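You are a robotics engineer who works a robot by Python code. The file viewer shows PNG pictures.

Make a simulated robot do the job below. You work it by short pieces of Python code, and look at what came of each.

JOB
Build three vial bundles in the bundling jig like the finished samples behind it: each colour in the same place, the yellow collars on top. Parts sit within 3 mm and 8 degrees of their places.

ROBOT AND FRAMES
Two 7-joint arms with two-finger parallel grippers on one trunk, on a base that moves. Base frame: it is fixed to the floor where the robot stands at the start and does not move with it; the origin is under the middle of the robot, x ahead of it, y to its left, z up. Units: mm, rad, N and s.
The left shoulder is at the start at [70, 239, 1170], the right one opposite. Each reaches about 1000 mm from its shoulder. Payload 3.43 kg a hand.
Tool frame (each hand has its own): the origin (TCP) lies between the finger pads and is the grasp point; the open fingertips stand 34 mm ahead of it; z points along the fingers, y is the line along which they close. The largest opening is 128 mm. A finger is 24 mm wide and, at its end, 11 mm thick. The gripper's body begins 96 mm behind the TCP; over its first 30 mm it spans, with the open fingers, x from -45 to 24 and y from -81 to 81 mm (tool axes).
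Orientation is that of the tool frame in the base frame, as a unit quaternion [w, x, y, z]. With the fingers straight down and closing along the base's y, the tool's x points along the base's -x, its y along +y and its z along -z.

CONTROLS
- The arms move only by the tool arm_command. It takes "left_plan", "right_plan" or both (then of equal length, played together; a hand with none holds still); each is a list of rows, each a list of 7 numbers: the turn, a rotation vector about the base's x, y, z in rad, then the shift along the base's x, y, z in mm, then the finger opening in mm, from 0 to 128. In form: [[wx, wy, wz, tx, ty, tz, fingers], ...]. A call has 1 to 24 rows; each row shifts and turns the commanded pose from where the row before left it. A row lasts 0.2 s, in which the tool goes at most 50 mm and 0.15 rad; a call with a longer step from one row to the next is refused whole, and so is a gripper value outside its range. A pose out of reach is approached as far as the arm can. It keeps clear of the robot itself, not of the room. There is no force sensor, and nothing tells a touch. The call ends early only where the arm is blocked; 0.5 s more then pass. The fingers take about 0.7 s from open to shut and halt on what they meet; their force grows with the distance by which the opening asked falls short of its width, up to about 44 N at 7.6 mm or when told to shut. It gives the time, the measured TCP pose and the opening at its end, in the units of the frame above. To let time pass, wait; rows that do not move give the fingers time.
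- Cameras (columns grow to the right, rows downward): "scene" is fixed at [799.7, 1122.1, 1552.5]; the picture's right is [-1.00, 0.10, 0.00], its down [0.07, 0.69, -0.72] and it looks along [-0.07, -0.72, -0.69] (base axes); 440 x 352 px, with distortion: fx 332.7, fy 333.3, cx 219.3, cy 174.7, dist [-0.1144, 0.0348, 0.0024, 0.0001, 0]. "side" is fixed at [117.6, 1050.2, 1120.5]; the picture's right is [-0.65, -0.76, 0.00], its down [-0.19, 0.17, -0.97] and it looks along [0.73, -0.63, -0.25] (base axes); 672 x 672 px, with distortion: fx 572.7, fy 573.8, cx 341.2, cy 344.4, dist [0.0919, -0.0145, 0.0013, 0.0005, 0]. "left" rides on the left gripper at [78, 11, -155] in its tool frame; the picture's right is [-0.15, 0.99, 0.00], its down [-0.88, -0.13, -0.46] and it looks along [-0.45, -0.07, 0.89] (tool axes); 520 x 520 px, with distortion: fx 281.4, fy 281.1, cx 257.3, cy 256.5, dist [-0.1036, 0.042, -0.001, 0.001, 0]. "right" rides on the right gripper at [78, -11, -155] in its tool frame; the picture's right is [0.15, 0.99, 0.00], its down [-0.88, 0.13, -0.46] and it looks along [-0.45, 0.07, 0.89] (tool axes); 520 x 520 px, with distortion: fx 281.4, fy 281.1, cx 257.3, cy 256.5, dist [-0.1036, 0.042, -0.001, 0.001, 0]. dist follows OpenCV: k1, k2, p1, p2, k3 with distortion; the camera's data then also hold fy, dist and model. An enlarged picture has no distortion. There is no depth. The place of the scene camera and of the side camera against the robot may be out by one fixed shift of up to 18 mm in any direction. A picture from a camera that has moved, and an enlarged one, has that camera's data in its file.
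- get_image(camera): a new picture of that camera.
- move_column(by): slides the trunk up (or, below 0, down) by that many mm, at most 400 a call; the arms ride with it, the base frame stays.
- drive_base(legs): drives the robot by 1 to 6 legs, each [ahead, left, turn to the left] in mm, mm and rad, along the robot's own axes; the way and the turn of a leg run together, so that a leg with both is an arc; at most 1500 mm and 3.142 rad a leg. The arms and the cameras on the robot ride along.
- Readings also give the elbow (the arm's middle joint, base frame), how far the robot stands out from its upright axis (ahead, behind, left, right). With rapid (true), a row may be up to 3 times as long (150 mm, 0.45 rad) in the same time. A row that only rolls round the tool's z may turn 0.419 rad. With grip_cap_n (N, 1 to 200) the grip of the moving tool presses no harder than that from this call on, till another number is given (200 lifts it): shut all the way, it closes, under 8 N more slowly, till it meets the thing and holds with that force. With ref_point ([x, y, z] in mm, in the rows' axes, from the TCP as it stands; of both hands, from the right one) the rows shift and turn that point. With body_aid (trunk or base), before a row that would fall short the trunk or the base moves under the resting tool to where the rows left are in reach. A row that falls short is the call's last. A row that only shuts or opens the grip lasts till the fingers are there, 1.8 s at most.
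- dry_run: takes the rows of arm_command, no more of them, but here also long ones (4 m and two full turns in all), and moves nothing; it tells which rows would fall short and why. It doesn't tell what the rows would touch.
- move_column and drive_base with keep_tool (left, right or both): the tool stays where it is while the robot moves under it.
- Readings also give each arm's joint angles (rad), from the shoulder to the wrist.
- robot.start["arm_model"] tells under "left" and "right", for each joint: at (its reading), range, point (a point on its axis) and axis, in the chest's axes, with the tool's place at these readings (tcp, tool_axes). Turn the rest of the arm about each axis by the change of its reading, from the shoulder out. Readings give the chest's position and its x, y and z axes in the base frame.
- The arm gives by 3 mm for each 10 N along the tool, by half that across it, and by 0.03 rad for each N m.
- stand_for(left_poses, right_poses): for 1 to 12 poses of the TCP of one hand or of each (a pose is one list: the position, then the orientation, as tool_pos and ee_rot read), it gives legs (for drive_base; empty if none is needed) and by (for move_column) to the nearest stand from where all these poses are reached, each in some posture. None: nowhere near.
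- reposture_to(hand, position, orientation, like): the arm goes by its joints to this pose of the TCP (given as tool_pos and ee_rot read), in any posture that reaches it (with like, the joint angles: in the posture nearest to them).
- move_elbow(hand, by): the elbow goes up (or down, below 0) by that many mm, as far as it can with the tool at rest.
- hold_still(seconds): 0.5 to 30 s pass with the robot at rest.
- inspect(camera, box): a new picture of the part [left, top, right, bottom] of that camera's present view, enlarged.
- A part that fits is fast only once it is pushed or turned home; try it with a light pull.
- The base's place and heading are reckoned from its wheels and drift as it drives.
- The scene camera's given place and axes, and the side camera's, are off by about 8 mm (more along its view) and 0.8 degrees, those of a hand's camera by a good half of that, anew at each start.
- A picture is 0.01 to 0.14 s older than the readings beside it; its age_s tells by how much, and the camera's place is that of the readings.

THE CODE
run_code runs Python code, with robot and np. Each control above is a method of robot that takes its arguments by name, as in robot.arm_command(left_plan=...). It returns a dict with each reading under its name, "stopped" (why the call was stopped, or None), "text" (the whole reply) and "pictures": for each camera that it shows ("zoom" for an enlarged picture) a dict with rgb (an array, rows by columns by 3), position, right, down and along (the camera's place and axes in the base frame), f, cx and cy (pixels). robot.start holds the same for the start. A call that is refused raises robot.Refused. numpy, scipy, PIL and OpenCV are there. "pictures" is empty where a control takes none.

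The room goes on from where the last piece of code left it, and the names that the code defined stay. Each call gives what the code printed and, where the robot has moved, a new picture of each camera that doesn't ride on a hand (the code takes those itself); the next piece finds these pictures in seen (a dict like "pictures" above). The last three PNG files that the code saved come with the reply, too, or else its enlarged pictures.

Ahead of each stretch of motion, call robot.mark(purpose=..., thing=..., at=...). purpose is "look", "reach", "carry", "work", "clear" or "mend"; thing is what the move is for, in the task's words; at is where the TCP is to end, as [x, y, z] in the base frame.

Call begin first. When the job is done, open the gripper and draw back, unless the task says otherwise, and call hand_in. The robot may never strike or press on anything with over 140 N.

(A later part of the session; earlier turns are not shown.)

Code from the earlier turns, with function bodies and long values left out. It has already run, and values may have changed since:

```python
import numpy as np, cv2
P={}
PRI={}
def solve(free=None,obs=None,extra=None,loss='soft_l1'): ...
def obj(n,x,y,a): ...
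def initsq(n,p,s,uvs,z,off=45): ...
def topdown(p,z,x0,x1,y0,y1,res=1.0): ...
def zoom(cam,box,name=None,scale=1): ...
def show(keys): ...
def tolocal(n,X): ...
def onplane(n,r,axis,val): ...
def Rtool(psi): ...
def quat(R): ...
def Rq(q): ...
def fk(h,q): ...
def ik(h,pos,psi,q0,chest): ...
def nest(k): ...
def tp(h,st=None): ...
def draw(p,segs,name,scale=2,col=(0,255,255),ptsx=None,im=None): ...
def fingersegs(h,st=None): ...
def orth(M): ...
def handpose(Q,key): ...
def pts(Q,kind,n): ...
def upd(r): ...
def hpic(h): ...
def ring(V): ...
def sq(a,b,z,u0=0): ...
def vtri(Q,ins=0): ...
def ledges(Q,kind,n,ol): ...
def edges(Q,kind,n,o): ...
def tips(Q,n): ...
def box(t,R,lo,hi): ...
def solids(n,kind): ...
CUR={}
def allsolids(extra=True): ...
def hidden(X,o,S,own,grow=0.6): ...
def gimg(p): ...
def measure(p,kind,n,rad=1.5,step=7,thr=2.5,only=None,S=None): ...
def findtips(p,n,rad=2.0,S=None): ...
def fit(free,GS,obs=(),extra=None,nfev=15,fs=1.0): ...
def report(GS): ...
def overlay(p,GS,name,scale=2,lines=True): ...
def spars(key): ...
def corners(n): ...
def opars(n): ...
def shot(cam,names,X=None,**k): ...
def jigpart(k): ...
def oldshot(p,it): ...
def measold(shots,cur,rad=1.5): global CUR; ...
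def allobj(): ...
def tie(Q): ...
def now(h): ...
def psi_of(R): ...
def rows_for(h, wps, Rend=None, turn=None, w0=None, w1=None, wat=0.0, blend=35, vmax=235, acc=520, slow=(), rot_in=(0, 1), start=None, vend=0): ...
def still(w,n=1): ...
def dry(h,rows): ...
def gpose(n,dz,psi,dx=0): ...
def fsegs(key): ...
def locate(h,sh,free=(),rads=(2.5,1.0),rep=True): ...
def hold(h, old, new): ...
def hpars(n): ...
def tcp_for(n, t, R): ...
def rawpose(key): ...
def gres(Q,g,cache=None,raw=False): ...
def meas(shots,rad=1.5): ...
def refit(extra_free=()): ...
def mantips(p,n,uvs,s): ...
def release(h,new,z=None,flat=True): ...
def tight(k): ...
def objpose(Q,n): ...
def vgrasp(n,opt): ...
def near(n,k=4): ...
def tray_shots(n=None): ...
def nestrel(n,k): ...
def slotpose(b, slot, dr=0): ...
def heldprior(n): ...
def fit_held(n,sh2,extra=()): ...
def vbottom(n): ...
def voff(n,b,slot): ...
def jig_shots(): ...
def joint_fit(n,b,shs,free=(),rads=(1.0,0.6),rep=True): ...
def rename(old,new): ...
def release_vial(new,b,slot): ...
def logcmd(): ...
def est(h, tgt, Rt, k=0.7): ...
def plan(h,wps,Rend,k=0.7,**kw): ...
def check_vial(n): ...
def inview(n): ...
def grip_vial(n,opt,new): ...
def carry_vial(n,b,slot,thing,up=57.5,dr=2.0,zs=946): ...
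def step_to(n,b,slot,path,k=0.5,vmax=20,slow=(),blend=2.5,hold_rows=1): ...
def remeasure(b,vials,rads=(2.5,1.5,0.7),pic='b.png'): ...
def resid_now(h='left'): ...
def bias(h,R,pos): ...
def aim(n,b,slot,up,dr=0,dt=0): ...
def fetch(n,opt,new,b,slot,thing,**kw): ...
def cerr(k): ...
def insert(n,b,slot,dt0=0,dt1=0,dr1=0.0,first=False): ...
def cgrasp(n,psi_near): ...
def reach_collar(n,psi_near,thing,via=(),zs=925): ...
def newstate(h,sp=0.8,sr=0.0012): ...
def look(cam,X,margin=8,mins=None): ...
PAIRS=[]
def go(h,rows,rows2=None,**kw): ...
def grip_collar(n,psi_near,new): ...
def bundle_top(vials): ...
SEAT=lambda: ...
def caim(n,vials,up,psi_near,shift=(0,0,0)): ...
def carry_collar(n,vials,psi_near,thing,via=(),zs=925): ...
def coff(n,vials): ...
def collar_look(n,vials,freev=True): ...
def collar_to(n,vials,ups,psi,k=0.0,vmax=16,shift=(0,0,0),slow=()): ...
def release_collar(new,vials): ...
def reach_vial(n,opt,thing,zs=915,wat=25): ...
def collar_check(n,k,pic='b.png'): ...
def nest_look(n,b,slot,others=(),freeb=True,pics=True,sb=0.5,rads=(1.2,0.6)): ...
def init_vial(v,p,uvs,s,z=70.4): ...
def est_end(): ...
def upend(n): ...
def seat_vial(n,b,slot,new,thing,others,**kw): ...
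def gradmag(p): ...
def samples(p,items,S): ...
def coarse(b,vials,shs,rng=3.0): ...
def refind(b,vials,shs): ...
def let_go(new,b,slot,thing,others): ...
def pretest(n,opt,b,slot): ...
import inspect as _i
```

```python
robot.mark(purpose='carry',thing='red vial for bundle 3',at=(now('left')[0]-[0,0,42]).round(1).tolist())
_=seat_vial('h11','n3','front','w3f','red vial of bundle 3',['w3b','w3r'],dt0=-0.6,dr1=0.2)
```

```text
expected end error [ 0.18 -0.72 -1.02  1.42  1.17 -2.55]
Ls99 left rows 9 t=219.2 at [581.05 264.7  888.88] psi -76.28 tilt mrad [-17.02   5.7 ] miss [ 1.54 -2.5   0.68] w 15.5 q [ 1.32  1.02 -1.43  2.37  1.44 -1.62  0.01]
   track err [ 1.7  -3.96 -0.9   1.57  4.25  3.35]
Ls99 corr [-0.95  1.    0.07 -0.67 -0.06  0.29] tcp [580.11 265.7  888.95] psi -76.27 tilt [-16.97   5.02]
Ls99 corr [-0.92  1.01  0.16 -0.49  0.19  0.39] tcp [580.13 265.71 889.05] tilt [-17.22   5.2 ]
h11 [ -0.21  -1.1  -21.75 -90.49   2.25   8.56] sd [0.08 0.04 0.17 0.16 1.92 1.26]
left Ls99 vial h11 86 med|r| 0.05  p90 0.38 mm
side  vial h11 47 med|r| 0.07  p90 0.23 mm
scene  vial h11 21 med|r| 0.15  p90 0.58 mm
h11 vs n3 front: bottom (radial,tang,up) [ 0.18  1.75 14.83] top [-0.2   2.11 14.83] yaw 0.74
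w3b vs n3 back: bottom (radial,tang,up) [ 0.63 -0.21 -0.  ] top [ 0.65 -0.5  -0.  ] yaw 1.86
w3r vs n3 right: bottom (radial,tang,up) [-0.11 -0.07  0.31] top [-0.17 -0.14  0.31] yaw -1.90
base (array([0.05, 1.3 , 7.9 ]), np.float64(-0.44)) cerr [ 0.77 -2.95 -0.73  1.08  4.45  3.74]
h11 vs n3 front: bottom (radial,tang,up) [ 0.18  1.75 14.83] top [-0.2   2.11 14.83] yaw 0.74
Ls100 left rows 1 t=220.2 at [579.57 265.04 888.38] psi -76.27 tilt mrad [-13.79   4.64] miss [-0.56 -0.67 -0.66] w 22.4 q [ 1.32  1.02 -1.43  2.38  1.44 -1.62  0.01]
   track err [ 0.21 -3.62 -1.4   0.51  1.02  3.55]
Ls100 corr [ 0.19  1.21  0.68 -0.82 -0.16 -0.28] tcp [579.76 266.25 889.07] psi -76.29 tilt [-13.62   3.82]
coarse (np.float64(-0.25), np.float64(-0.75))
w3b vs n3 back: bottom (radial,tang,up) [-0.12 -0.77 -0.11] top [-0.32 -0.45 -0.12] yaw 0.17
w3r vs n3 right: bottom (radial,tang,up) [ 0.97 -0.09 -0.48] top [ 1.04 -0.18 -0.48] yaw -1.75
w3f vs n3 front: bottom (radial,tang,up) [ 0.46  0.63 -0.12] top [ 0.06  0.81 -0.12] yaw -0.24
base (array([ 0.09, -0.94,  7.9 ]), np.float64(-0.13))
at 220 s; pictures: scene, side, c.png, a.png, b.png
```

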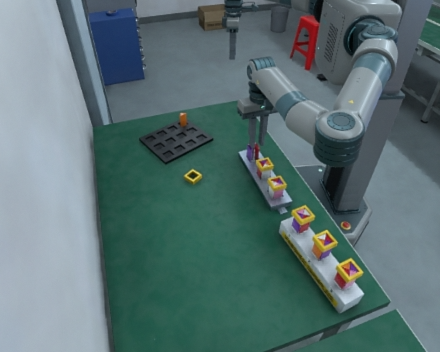

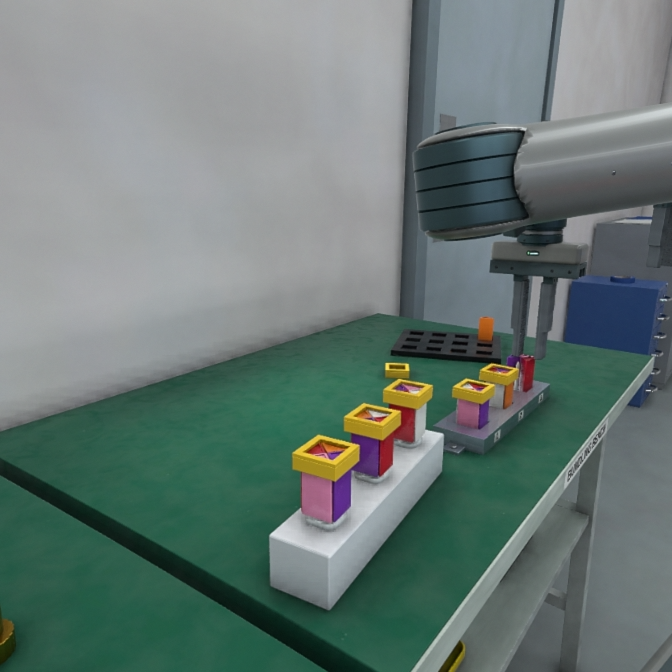

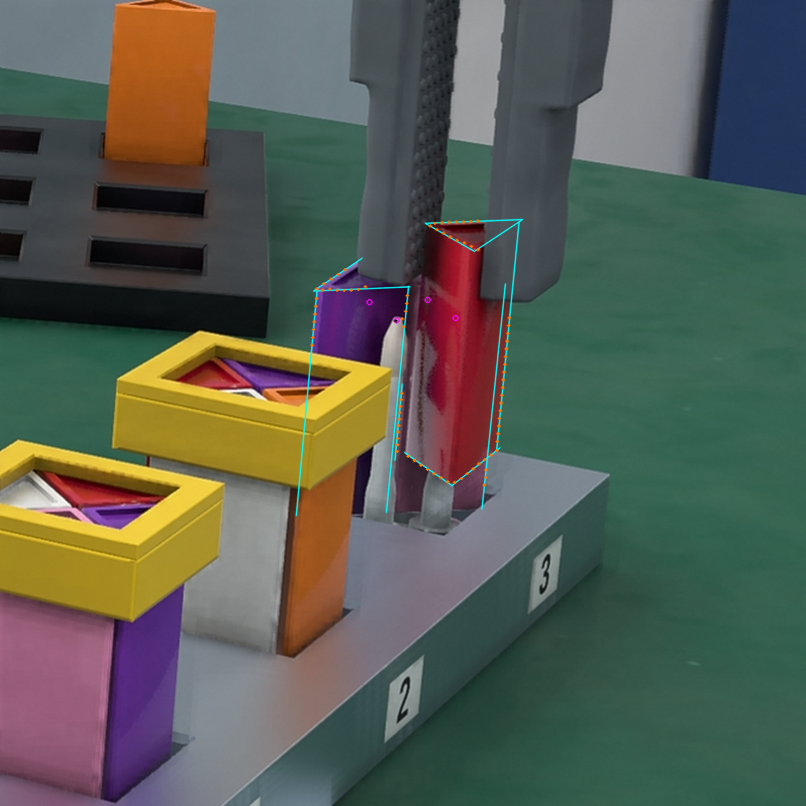

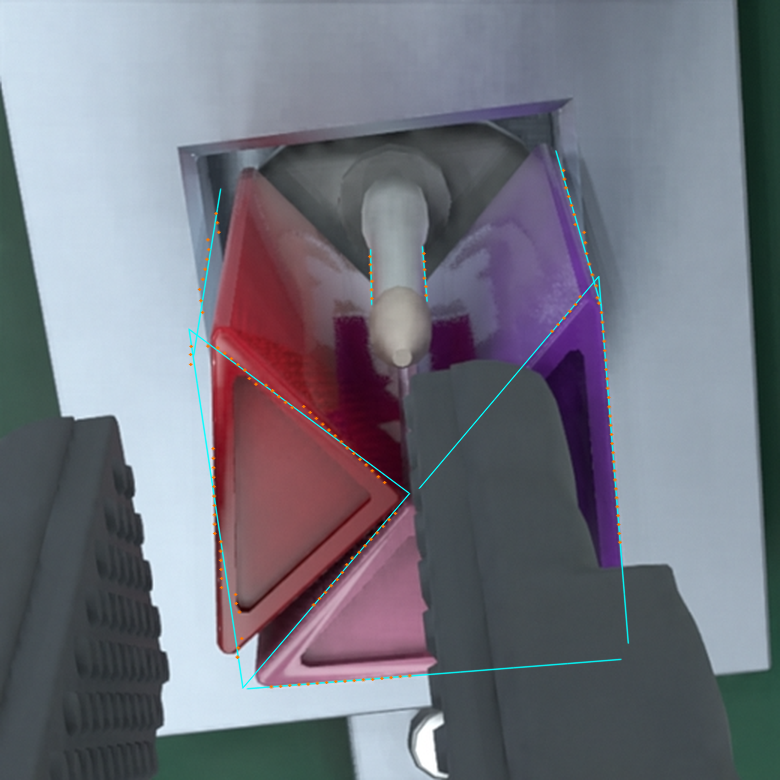

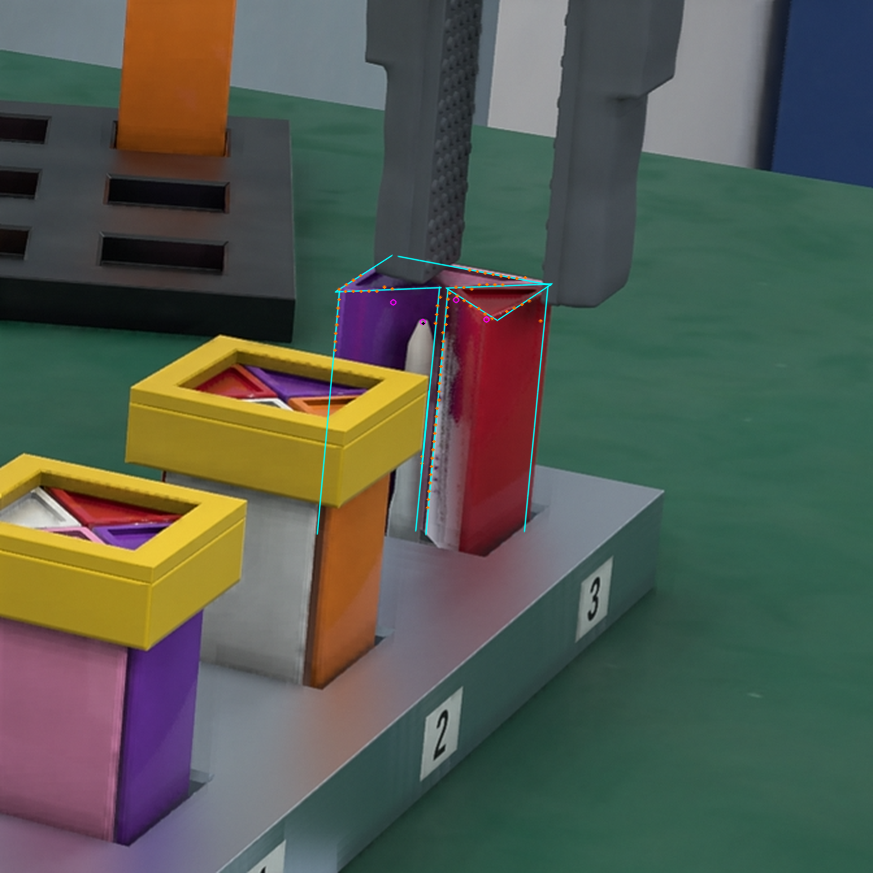

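```python
B3p=['w3b','w3r','w3f']
sh2=[shot(c,['n3']+B3p) for c in ('left','side','scene')]
a0=P['w3f_a']; save={a:P[a] for a in hpars('w3f')}
for a in hpars('w3f'): print(a,PRI.get(a))
PRI['w3f_a']=(a0,0.2)
res=[]
for da in (-10,-7,-4):
    for a in save: P[a]=save[a]
    P['w3f_a']=a0+np.radians(da)
    for rad in (1.0,0.6,0.4):
        G=[g for g in meas(sh2,rad) if g['n']=='w3f']; fit(hpars('w3f'),G)
    report(G); voff('w3f','n3','front'); res.append({a:P[a] for a in hpars('w3f')})
P.update(res[1])
G=meas(sh2,0.5); overlay(sh2[0]['p'],G,'a.png',1.5); overlay(sh2[1]['p'],G,'b.png',1.3)
print({k:round(P[k],2) for k in P if k[0]=='v' and not k[1].isdigit()})
```

```text
w3f_x (np.float64(580.073369434913), 0.8)
w3f_y (np.float64(267.86635859156917), 0.8)
w3f_z (np.float64(70.39999999999998), 0.6)
w3f_a (np.float64(-2.9154599682800253), 0.05)
w3f_p (0, 0.012)
w3f_q (0, 0.012)
left Ls100 vial w3f 102 med|r| 0.05  p90 0.30 mm
side  vial w3f 72 med|r| 0.09  p90 0.23 mm
scene  vial w3f 30 med|r| 0.20  p90 1.29 mm
w3f vs n3 front: bottom (radial,tang,up) [ 0.03 -0.83 -0.21] top [ 0.15 -0.02 -0.22] yaw -7.48
left Ls100 vial w3f 92 med|r| 0.04  p90 0.10 mm
side  vial w3f 71 med|r| 0.12  p90 0.30 mm
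scene  vial w3f 30 med|r| 0.17  p90 1.41 mm
w3f vs n3 front: bottom (radial,tang,up) [-0.03 -0.57 -0.3 ] top [ 0.2   0.67 -0.32] yaw -6.91
left Ls100 vial w3f 91 med|r| 0.10  p90 0.33 mm
side  vial w3f 71 med|r| 0.14  p90 0.26 mm
scene  vial w3f 22 med|r| 0.15  p90 0.80 mm
w3f vs n3 front: bottom (radial,tang,up) [0.01 1.06 0.1 ] top [-0.03  0.89  0.1 ] yaw -5.40
{'vL': 28.0, 'vD': 14.0, 'vT': 62.0, 'vR': 6.78, 'vH': 53.6, 'vrr': 1.07, 'vW': 1.7}
at 220 s; pictures: a.png, b.png
```

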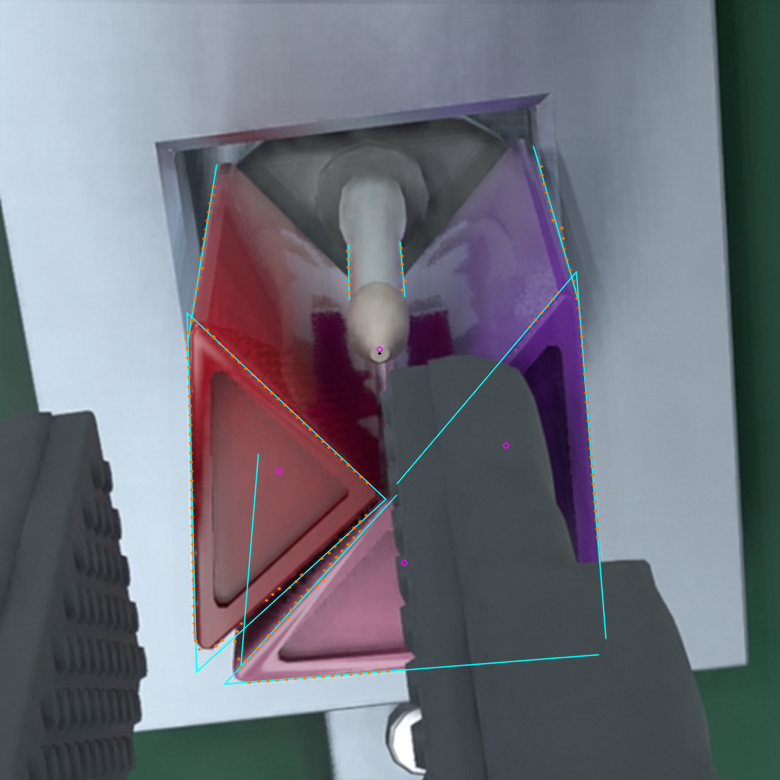

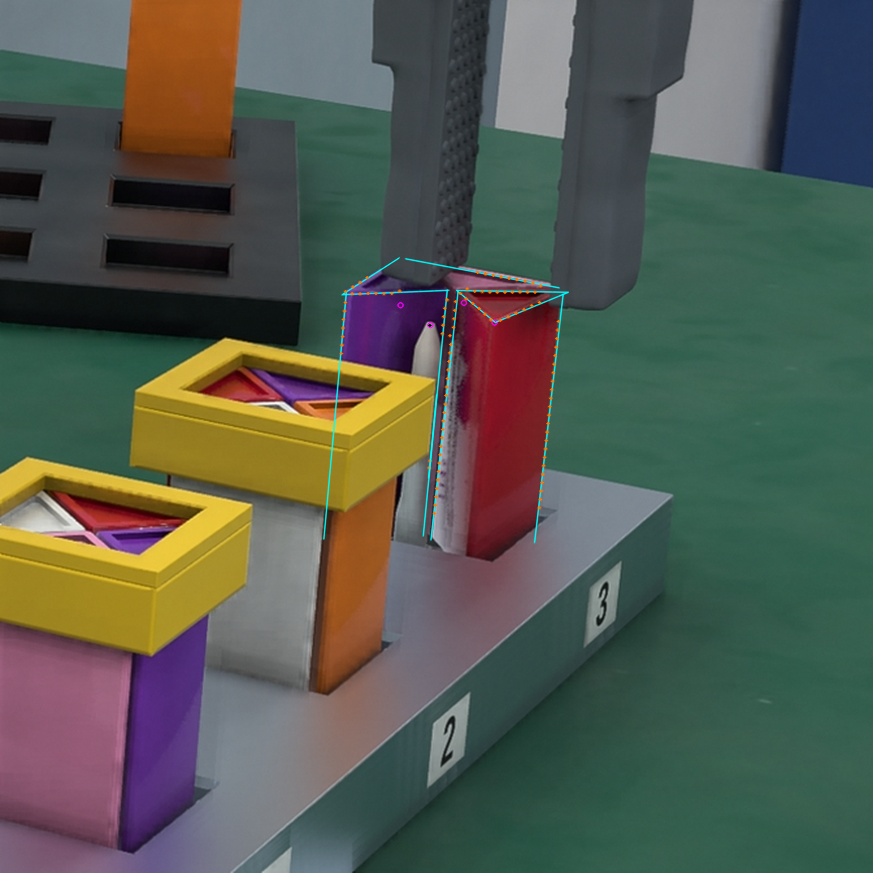

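```python
for a,s in zip(hpars('w3f'),(0.6,0.6,0.4,0.03,0.012,0.012)): PRI[a]=(P[a] if a[-1] not in 'pq' else 0,s)
fetch('v20','A','h12','n3','left','orange vial for bundle 3',dr=2.5,up=58)
_=nest_look('h12','n3','left',B3p)
```

```text
Ls101 left rows 17 t=224.8 at [829.23  25.22 881.04] psi 34.69 tilt mrad [0.71 4.28] miss [ 1.69  3.03 -2.39] w 31.3 q [ 1.41  0.25 -1.44  1.38  1.4  -1.63  1.72]
   track err [ 2.09  0.62 -3.11  1.32  0.3  -0.  ]
Ls101 corr [-1.26  0.1   0.53  1.14  1.49 -0.06] tcp [827.97  25.32 881.57] psi 34.69 tilt [-0.78  5.41]
left Ls101 vial v20 117 med|r| 0.08  p90 0.42 mm
target [827.91  23.92 861.49]
Ls102 left rows 4 t=226.9 at [828.75  21.24 863.3 ] psi 34.63 tilt mrad [ 2.53 -0.27] miss [ 0.82 -2.96  2.4 ] w 15.6 q [ 1.38  0.25 -1.45  1.37  1.37 -1.61  1.71]
   track err [ 1.65 -2.24 -0.18  2.09 -0.6  -1.66]
Ls102 corr [-0.77  1.88 -0.34  0.43  0.11 -0.49] tcp [827.98  23.12 862.97] psi 34.60 tilt [2.42 0.15]
{'h12_x': 0.34, 'h12_y': 1.91, 'h12_z': -23.47, 'h12_a': 90.13, 'h12_p': 0.0, 'h12_q': -0.0}
h12 [  0.61   1.4  -23.29  90.52   3.42  -0.96]
Ls103 left rows 13 t=230.9 at [587.69 282.2  936.74] psi 12.43 tilt mrad [ 3.   -5.27] miss [0.88 0.34 2.68] w 15.6 q [ 1.38  1.06 -1.32  2.37  1.56 -1.69  1.51]
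   track err [ 1.76 -0.01  2.17 -2.63  1.73  3.06]
Ls103 corr [-0.68  1.54 -0.8   0.66  1.09 -1.16] tcp [587.02 283.74 935.94] psi 12.37 tilt [ 1.91 -4.61]
Ls103 corr [-0.74  1.49 -0.81  0.96  0.6  -1.14] tcp [586.95 283.69 935.93] tilt [ 2.4  -4.31]
h12 [  0.57   1.39 -23.38  89.67   2.62  -7.7 ] sd [0.07 0.04 0.11 0.18 1.62 1.18]
left Ls103 vial h12 95 med|r| 0.05  p90 0.21 mm
side  vial h12 73 med|r| 0.05  p90 0.14 mm
scene  vial h12 32 med|r| 0.09  p90 0.32 mm
h12 vs n3 left: bottom (radial,tang,up) [ 4.96 -0.75 60.06] top [ 4.8  -0.81 60.06] yaw -1.02
w3b vs n3 back: bottom (radial,tang,up) [ 0.19 -0.46 -0.11] top [-0.07 -0.65 -0.11] yaw -0.28
w3r vs n3 right: bottom (radial,tang,up) [ 0.26 -0.7   0.08] top [ 0.57 -0.82  0.08] yaw -1.90
w3f vs n3 front: bottom (radial,tang,up) [-0.17 -0.4  -0.22] top [-0.15 -0.12 -0.22] yaw -7.50
base (array([-0.05, -0.68,  7.9 ]), np.float64(0.1)) cerr [ 1.01  1.48  1.36 -1.67  2.33  1.92]
at 231 s; pictures: scene, side, a.png, b.png
```

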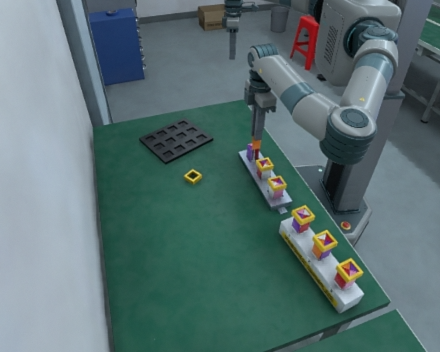

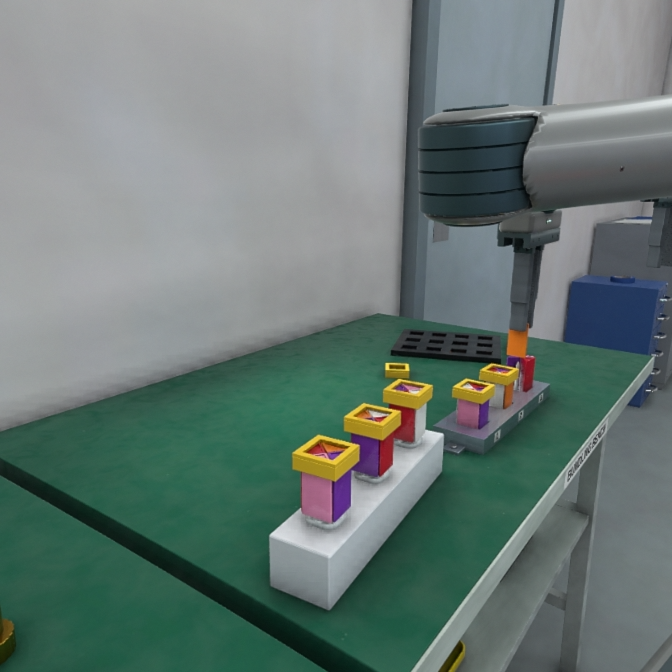

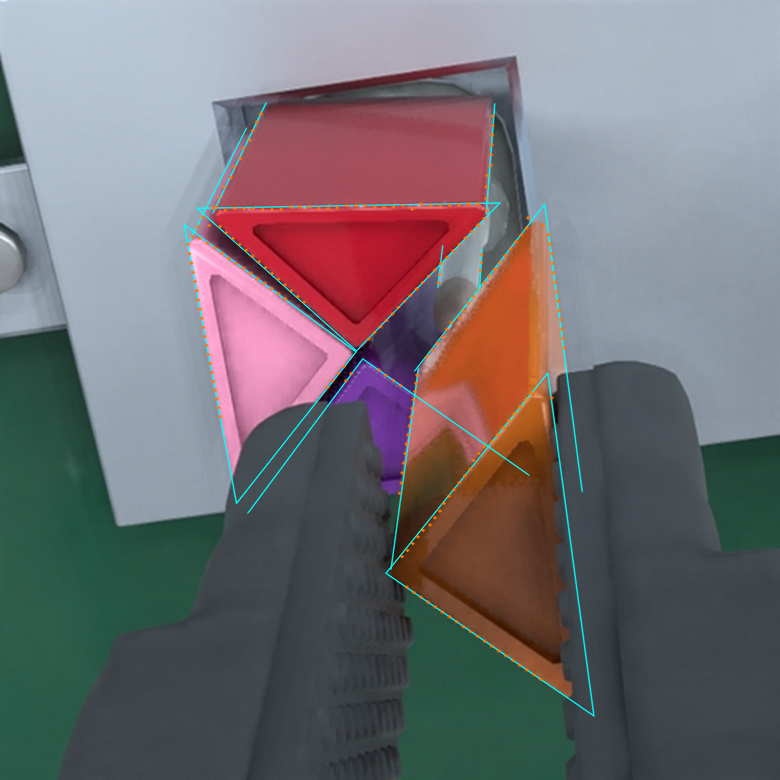

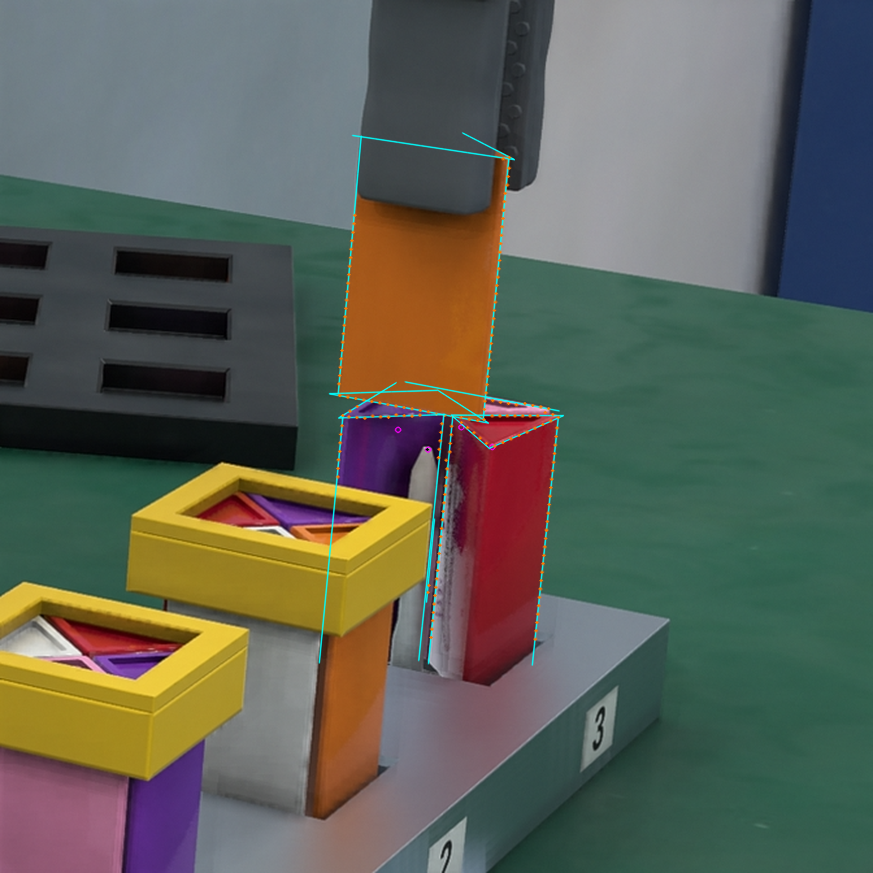

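```python
cands=[k for k,v in globals().items() if callable(v) and hasattr(v,'__code__') and 'vR' in str(v.__code__.co_consts)]
print(cands)
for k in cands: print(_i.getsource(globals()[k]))
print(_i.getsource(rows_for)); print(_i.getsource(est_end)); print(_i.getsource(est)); print(P['sd'])
```

```text
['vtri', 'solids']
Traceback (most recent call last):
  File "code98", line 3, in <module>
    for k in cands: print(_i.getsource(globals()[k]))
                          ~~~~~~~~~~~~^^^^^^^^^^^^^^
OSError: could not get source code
at 231 s; pictures: none, as the robot has not moved
```

```python
try: print(vtri(P))
except Exception as e: print(e)
print(P['sd'])
```

```text
(Q, ins=0)
[[  6.78  16.36   0.  ]
 [ -9.59   0.     0.  ]
 [  6.78 -16.36   0.  ]]
10.15
at 231 s; pictures: none, as the robot has not moved
```

```python
def rtri(t,R,n=12):
    T=vtri(P,P['vrr']); th=np.linspace(0,2*np.pi,48,endpoint=False)
    pts=np.concatenate([T[i]+P['vrr']*np.c_[np.cos(th),np.sin(th),0*th] for i in range(3)])
    return (pts@R.T+t)[:,:2]
def gap(A,B):
    th=np.linspace(0,2*np.pi,1440,endpoint=False); D=np.c_[np.cos(th),np.sin(th)]
    return ((B@D.T).min(0)-(A@D.T).max(0)).max()
print(vtri(P,P['vrr']))
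for dr in (0,1,1.5,2,2.5,3):
    row=[]
    for dt in (-1,-0.5,0,0.5):
        t,R=slotpose('n3','left',dr); t=t+R@np.array([0,dt,0]); A=rtri(t,R)
        row.append('dt %.1f: red %.2f purple %.2f'%(dt,gap(A,rtri(*objpose(P,'w3f'))),gap(A,rtri(*objpose(P,'w3b')))))
    print(dr,' | '.join(row))
for a,b in PAIRS: print(a,b,(cerr(a))[:3].round(2),(cerr(b))[:3].round(2))
```

```text
[[  5.71  13.78   0.  ]
 [ -8.07   0.     0.  ]
 [  5.71 -13.78   0.  ]]
0 dt -1.0: red -0.44 purple 0.47 | dt -0.5: red -0.79 purple 0.83 | dt 0.0: red -1.14 purple 1.18 | dt 0.5: red -1.50 purple 1.53
1 dt -1.0: red 0.27 purple 1.18 | dt -0.5: red -0.08 purple 1.53 | dt 0.0: red -0.44 purple 1.89 | dt 0.5: red -0.79 purple 2.24
1.5 dt -1.0: red 0.62 purple 1.54 | dt -0.5: red 0.27 purple 1.89 | dt 0.0: red -0.09 purple 2.24 | dt 0.5: red -0.44 purple 2.59
2 dt -1.0: red 0.98 purple 1.89 | dt -0.5: red 0.62 purple 2.24 | dt 0.0: red 0.27 purple 2.60 | dt 0.5: red -0.09 purple 2.95
2.5 dt -1.0: red 1.33 purple 2.25 | dt -0.5: red 0.98 purple 2.60 | dt 0.0: red 0.62 purple 2.95 | dt 0.5: red 0.27 purple 3.30
3 dt -1.0: red 1.68 purple 2.60 | dt -0.5: red 1.33 purple 2.95 | dt 0.0: red 0.97 purple 3.31 | dt 0.5: red 0.62 purple 3.66
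Ls62 Ls63 [-0.19 -0.21 -0.22] [-0.22 -0.04  0.33]
Ls67 Ls68 [ 0.03 -0.31 -0.01] [1.14 0.02 0.98]
Ls72 Ls73 [ 1.18 -0.07  0.5 ] [-0.09  0.09  0.96]
Ls77 Ls78 [ 0.51  0.36 -0.56] [ 0.58 -0.87  0.74]
Ls88 Ls89 [ 0.53 -0.1  -0.6 ] [-0.34 -0.46 -0.31]
Ls93 Ls94 [ 1.97 -0.46  0.73] [ 1.41  1.18 -0.63]
Ls98 Ls99 [ 0.15 -1.46 -1.58] [ 0.77 -2.95 -0.73]
at 231 s; pictures: none, as the robot has not moved
```

```python
robot.mark(purpose='carry',thing='orange vial for bundle 3',at=(now('left')[0]-[0,4,47]).round(1).tolist())
W=[aim('h12','n3','left',*a) for a in [(56,3.3,-1.2),(52.0,2.8,-1.2)]]
go('left',plan('left',[w[0] for w in W],W[-1][1],k=0.6,vmax=17,blend=2,rot_in=(0,2))+still(0))
_=nest_look('h12','n3','left',B3p)
```

```text
Ls104 left rows 4 t=231.9 at [587.19 281.05 927.8 ] psi 13.28 tilt mrad [ 8.76 -4.76] miss [-0.61 -1.58 -0.91] w 15.6 q [ 1.36  1.06 -1.33  2.37  1.53 -1.67  1.53]
   track err [ 0.4  -0.1   0.45  1.52 -2.25  1.37]
Ls104 corr [ 0.35  0.63  0.02  0.33  0.77 -1.69] tcp [587.54 281.68 927.81] psi 13.19 tilt [ 7.99 -4.45]
Ls104 corr [ 0.34  0.56  0.03  0.68  0.62 -1.64] tcp [587.52 281.6  927.83] tilt [ 8.14 -4.09]
h12 [  0.54   1.39 -23.33  89.61   0.25  -7.13] sd [0.07 0.04 0.11 0.18 1.69 1.17]
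left Ls104 vial h12 95 med|r| 0.05  p90 0.30 mm
side  vial h12 72 med|r| 0.06  p90 0.15 mm
scene  vial h12 31 med|r| 0.05  p90 0.38 mm
h12 vs n3 left: bottom (radial,tang,up) [ 2.82 -1.35 52.01] top [ 2.75 -0.99 52.01] yaw -0.26
w3b vs n3 back: bottom (radial,tang,up) [ 0.1  -0.38  0.18] top [ 0.04 -0.28  0.18] yaw -0.08
w3r vs n3 right: bottom (radial,tang,up) [ 0.53 -0.62  0.22] top [ 0.45 -0.82  0.22] yaw -1.93
w3f vs n3 front: bottom (radial,tang,up) [-0.27 -0.47 -0.27] top [-0.18 -0.24 -0.27] yaw -7.53
base (array([-0.17, -0.67,  7.9 ]), np.float64(0.11)) cerr [ 0.73  0.45  0.48  2.2  -1.63 -0.27]
at 232 s; pictures: scene, side, a.png, b.png
```

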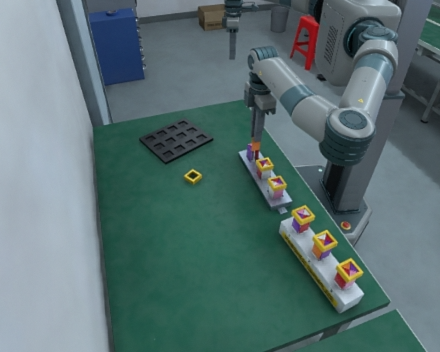

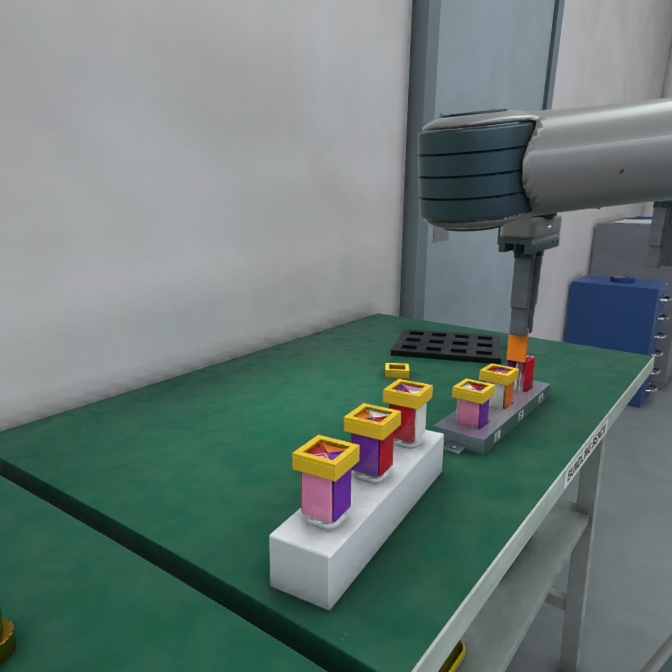

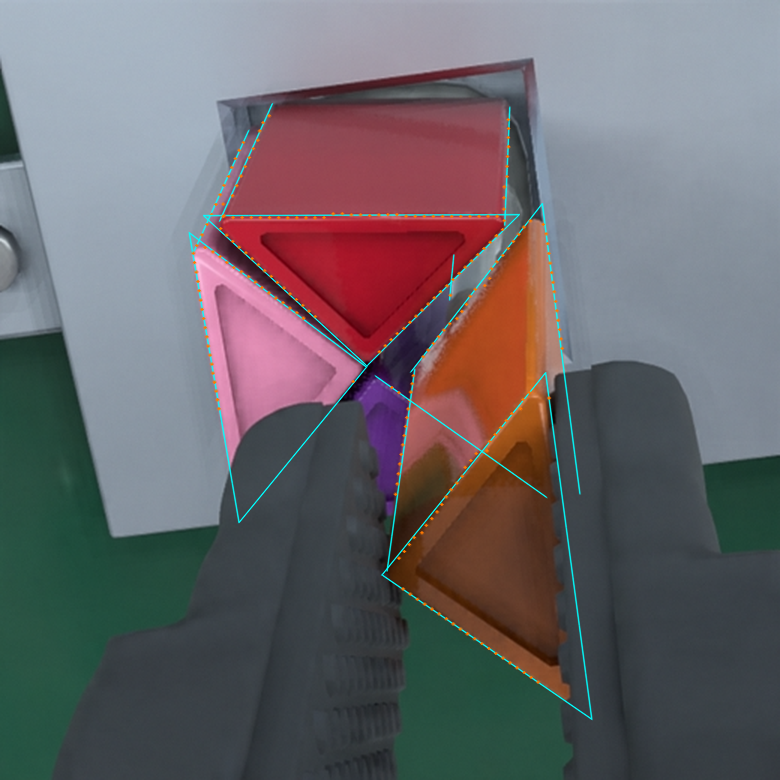

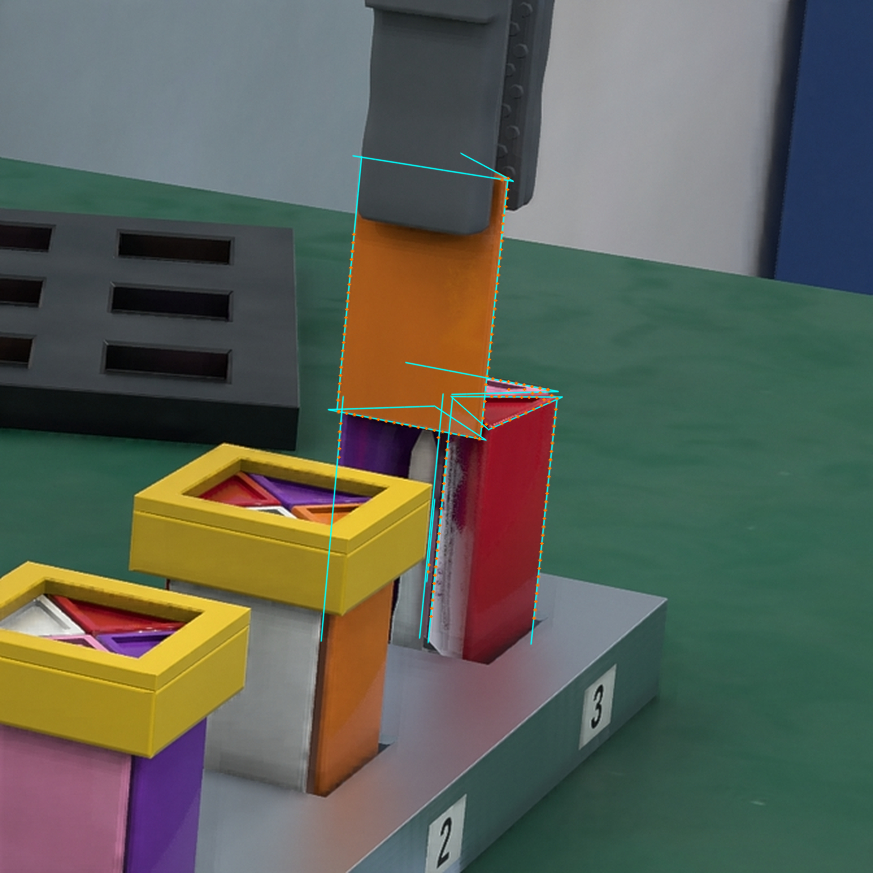

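```python
n='h12'; end=upend(n); z0=P[n+'_z']; k0=CUR['left']
W=[aim(n,'n3','left',*a) for a in [(51.0,0.6,-0.1),(46.5,0.0,0.3),(end,-0.3,0.3)]]
go('left',rows_for('left',[w[0] for w in W],W[-1][1],start=est_end(),vmax=48,blend=1.5,slow=[(0,9,12)],rot_in=(0,30))+still(0))
P['w3f_a']+=np.radians(5); PRI['w3f_a']=(P['w3f_a'],0.08)
sh2,G=nest_look(n,'n3','left',B3p,rads=(1.5,0.9,0.6)); print(end,P[n+'_z']-z0)
```

```text
expected end error [ 0.8  -0.15  0.16  1.87  0.15 -0.19]
Ls105 left rows 9 t=234.1 at [585.84 277.33 888.2 ] psi 13.38 tilt mrad [-1.27 -5.09] miss [-1.2  -1.69 -0.91] w 15.6 q [ 1.3   1.05 -1.39  2.36  1.43 -1.62  1.52]
   track err [-0.46 -1.23 -0.43  3.67  3.27  0.35]
Ls105 corr [ 2.26 -0.31  0.46  0.94  0.55 -2.39] tcp [588.1  277.03 888.66] psi 13.24 tilt [-1.83 -4.14]
Ls105 corr [ 2.16 -0.37  0.4   1.59 -0.56 -2.45] tcp [587.99 276.96 888.6 ] tilt [-0.72 -3.49]
h12 [  0.49   1.44 -23.22  89.89   4.62  -7.35] sd [0.07 0.05 0.12 0.21 4.32 1.25]
left Ls105 vial h12 67 med|r| 0.04  p90 0.16 mm
side  vial h12 24 med|r| 0.07  p90 0.21 mm
scene  vial h12 16 med|r| 0.13  p90 0.29 mm
h12 vs n3 left: bottom (radial,tang,up) [-1.56  0.18 12.9 ] top [-1.78 -0.15 12.9 ] yaw 0.06
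w3b vs n3 back: bottom (radial,tang,up) [-0.12 -0.68  0.14] top [-0.11 -0.65  0.14] yaw 0.31
w3r vs n3 right: bottom (radial,tang,up) [ 0.9  -0.66  0.17] top [ 1.16 -0.76  0.17] yaw -1.26
w3f vs n3 front: bottom (radial,tang,up) [0.5  0.47 0.01] top [0.22 0.78 0.01] yaw -3.06
base (array([-0.17, -0.67,  7.9 ]), np.float64(0.11)) cerr [ 1.69 -1.6  -0.03  5.27  2.7  -2.09]
12.972458170571663 0.11000100516249844
at 234 s; pictures: scene, side, a.png, b.png
```

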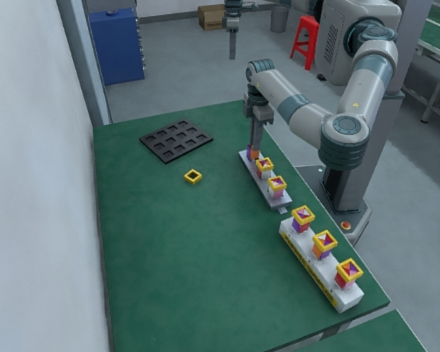

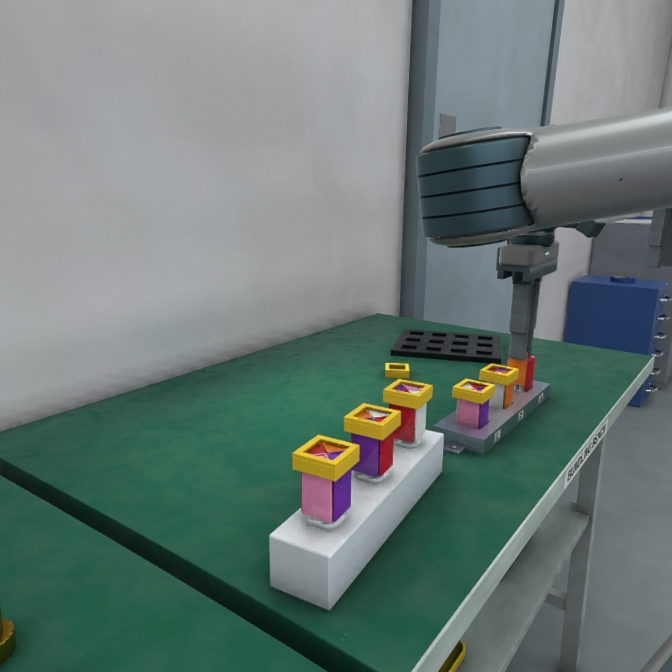

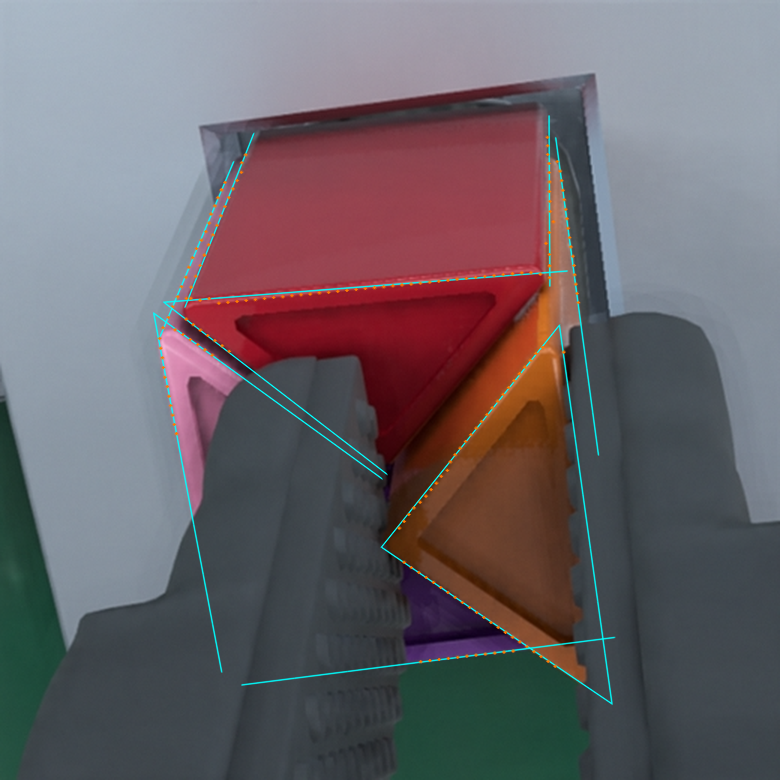

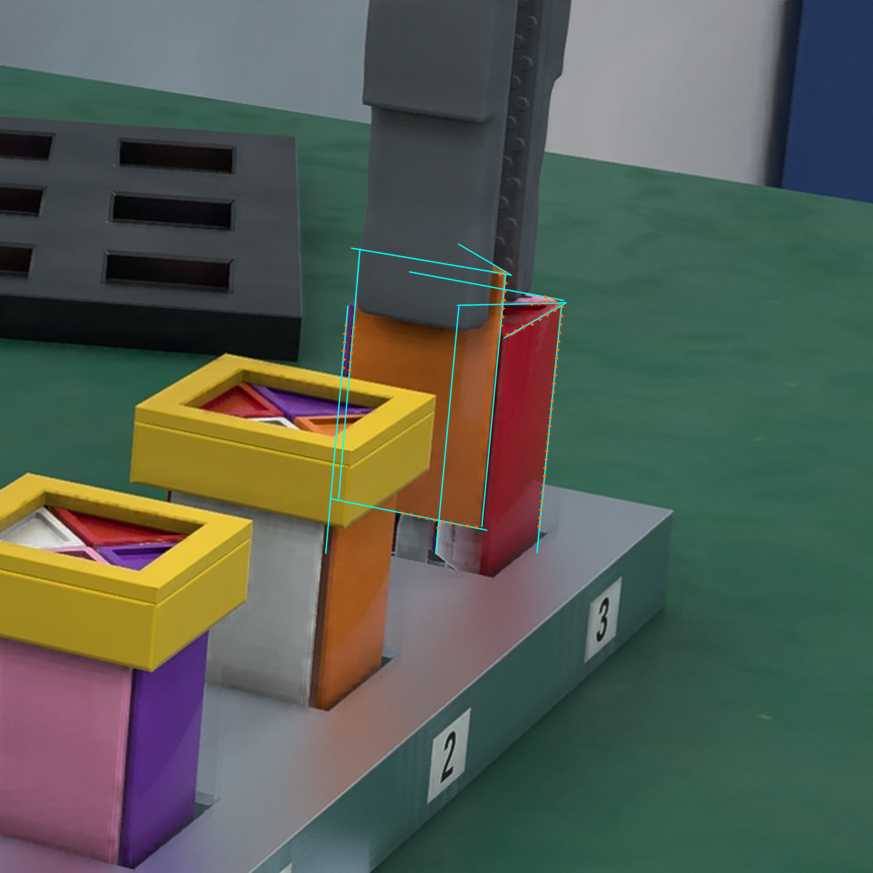

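```python
sh2,G=let_go('w3l','n3','left','orange vial of bundle 3',B3p)
```

```text
Ls106 left rows 1 t=234.8 at [585.79 277.71 888.42] psi 13.37 tilt mrad [-2.26 -5.71] miss [-2.21  0.75 -0.18] w 22.6 q [ 1.3   1.05 -1.39  2.36  1.44 -1.62  1.52]
   track err [-0.51 -0.84 -0.21  3.04  4.25  0.13]
Ls106 corr [ 2.16 -0.17  0.48  0.99  0.55 -2.32] tcp [587.95 277.55 888.9 ] psi 13.24 tilt [-2.82 -4.71]
coarse (np.float64(-0.75), np.float64(-0.5))
w3b vs n3 back: bottom (radial,tang,up) [ 0.09 -0.17  0.75] top [-0.22 -0.29  0.75] yaw -0.17
w3r vs n3 right: bottom (radial,tang,up) [ 0.05 -0.78  0.14] top [ 0.12 -0.71  0.14] yaw -1.36
w3f vs n3 front: bottom (radial,tang,up) [ 0.68 -0.55  0.02] top [-0.09  0.28  0.01] yaw -1.28
w3l vs n3 left: bottom (radial,tang,up) [-0.41 -0.17  0.08] top [ 0.73 -0.11  0.07] yaw -0.77
base (array([-0.75, -0.5 ,  7.9 ]), np.float64(0.0))
at 235 s; pictures: scene, side, a.png, b.png
```

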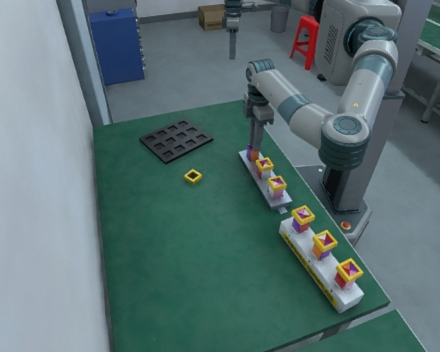

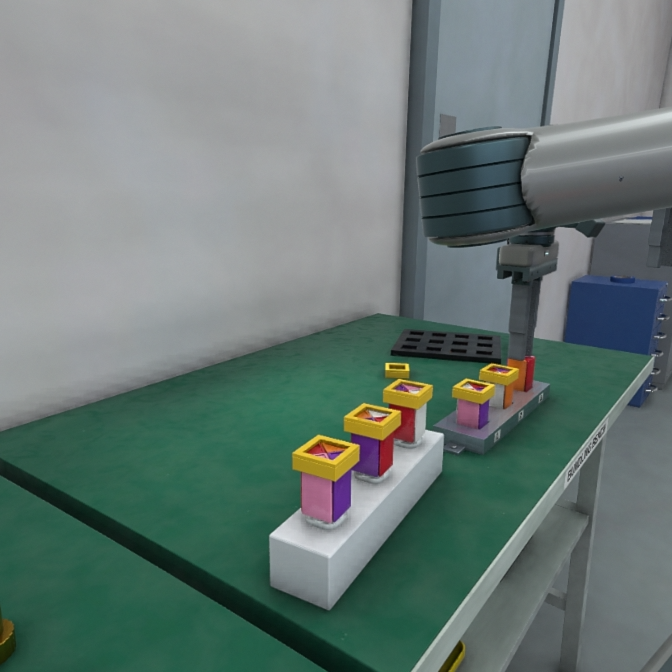

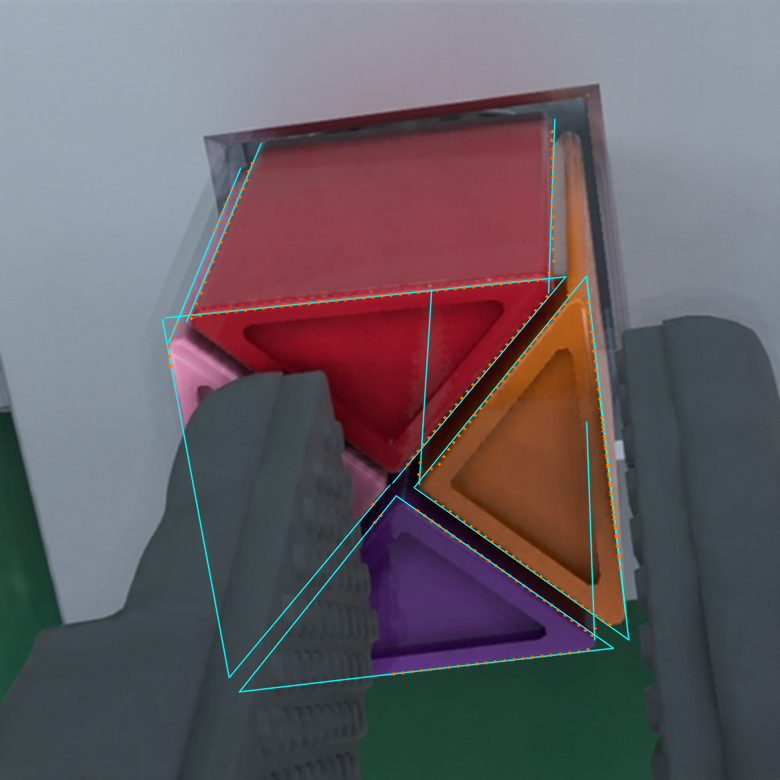

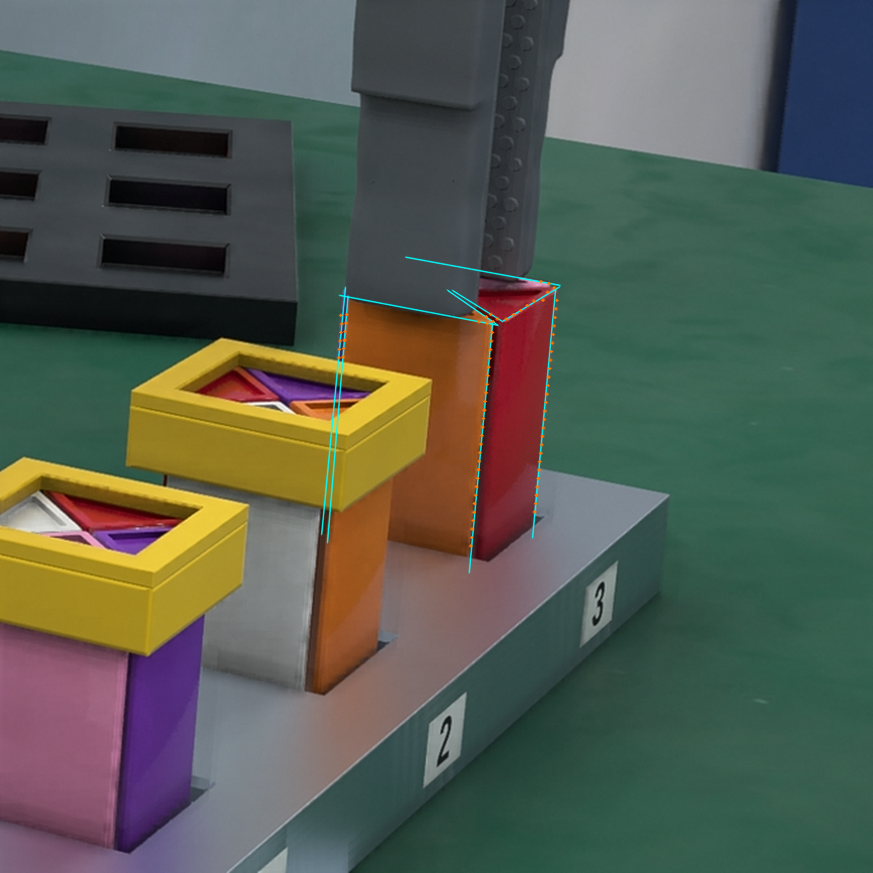

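```python
B3=['w3b','w3r','w3f','w3l']
reach_collar('cA',13,'yellow collar for bundle 3')
sh=[shot('left',['cA'])]
tight(CUR['left']); G=locate('left',sh); overlay(sh[0]['p'],G,'a.png',1.2); print(cgrasp('cA',13)[0], now('left')[0])
```

```text
Ls107 left rows 9 t=237.1 at [797.04 331.86 842.51] psi 44.75 tilt mrad [-0.2  -2.47] miss [-2.72  1.44 -0.35] w 59.7 q [ 1.29  0.85 -1.38  1.61  1.38 -1.56  1.53]
   track err [-1.07  0.43 -0.08 -1.32  3.64  3.04]
left Ls107 collar cA 416 med|r| 0.07  p90 0.28 mm
Ls107 corr [ 0.75  0.56  0.08 -0.66 -1.18 -0.9 ] tcp [797.79 332.42 842.59] psi 44.70 tilt [ 0.98 -3.13]
[799.23 330.98 818.59] [797.79 332.42 842.59]
at 237 s; pictures: scene, side, a.png
```

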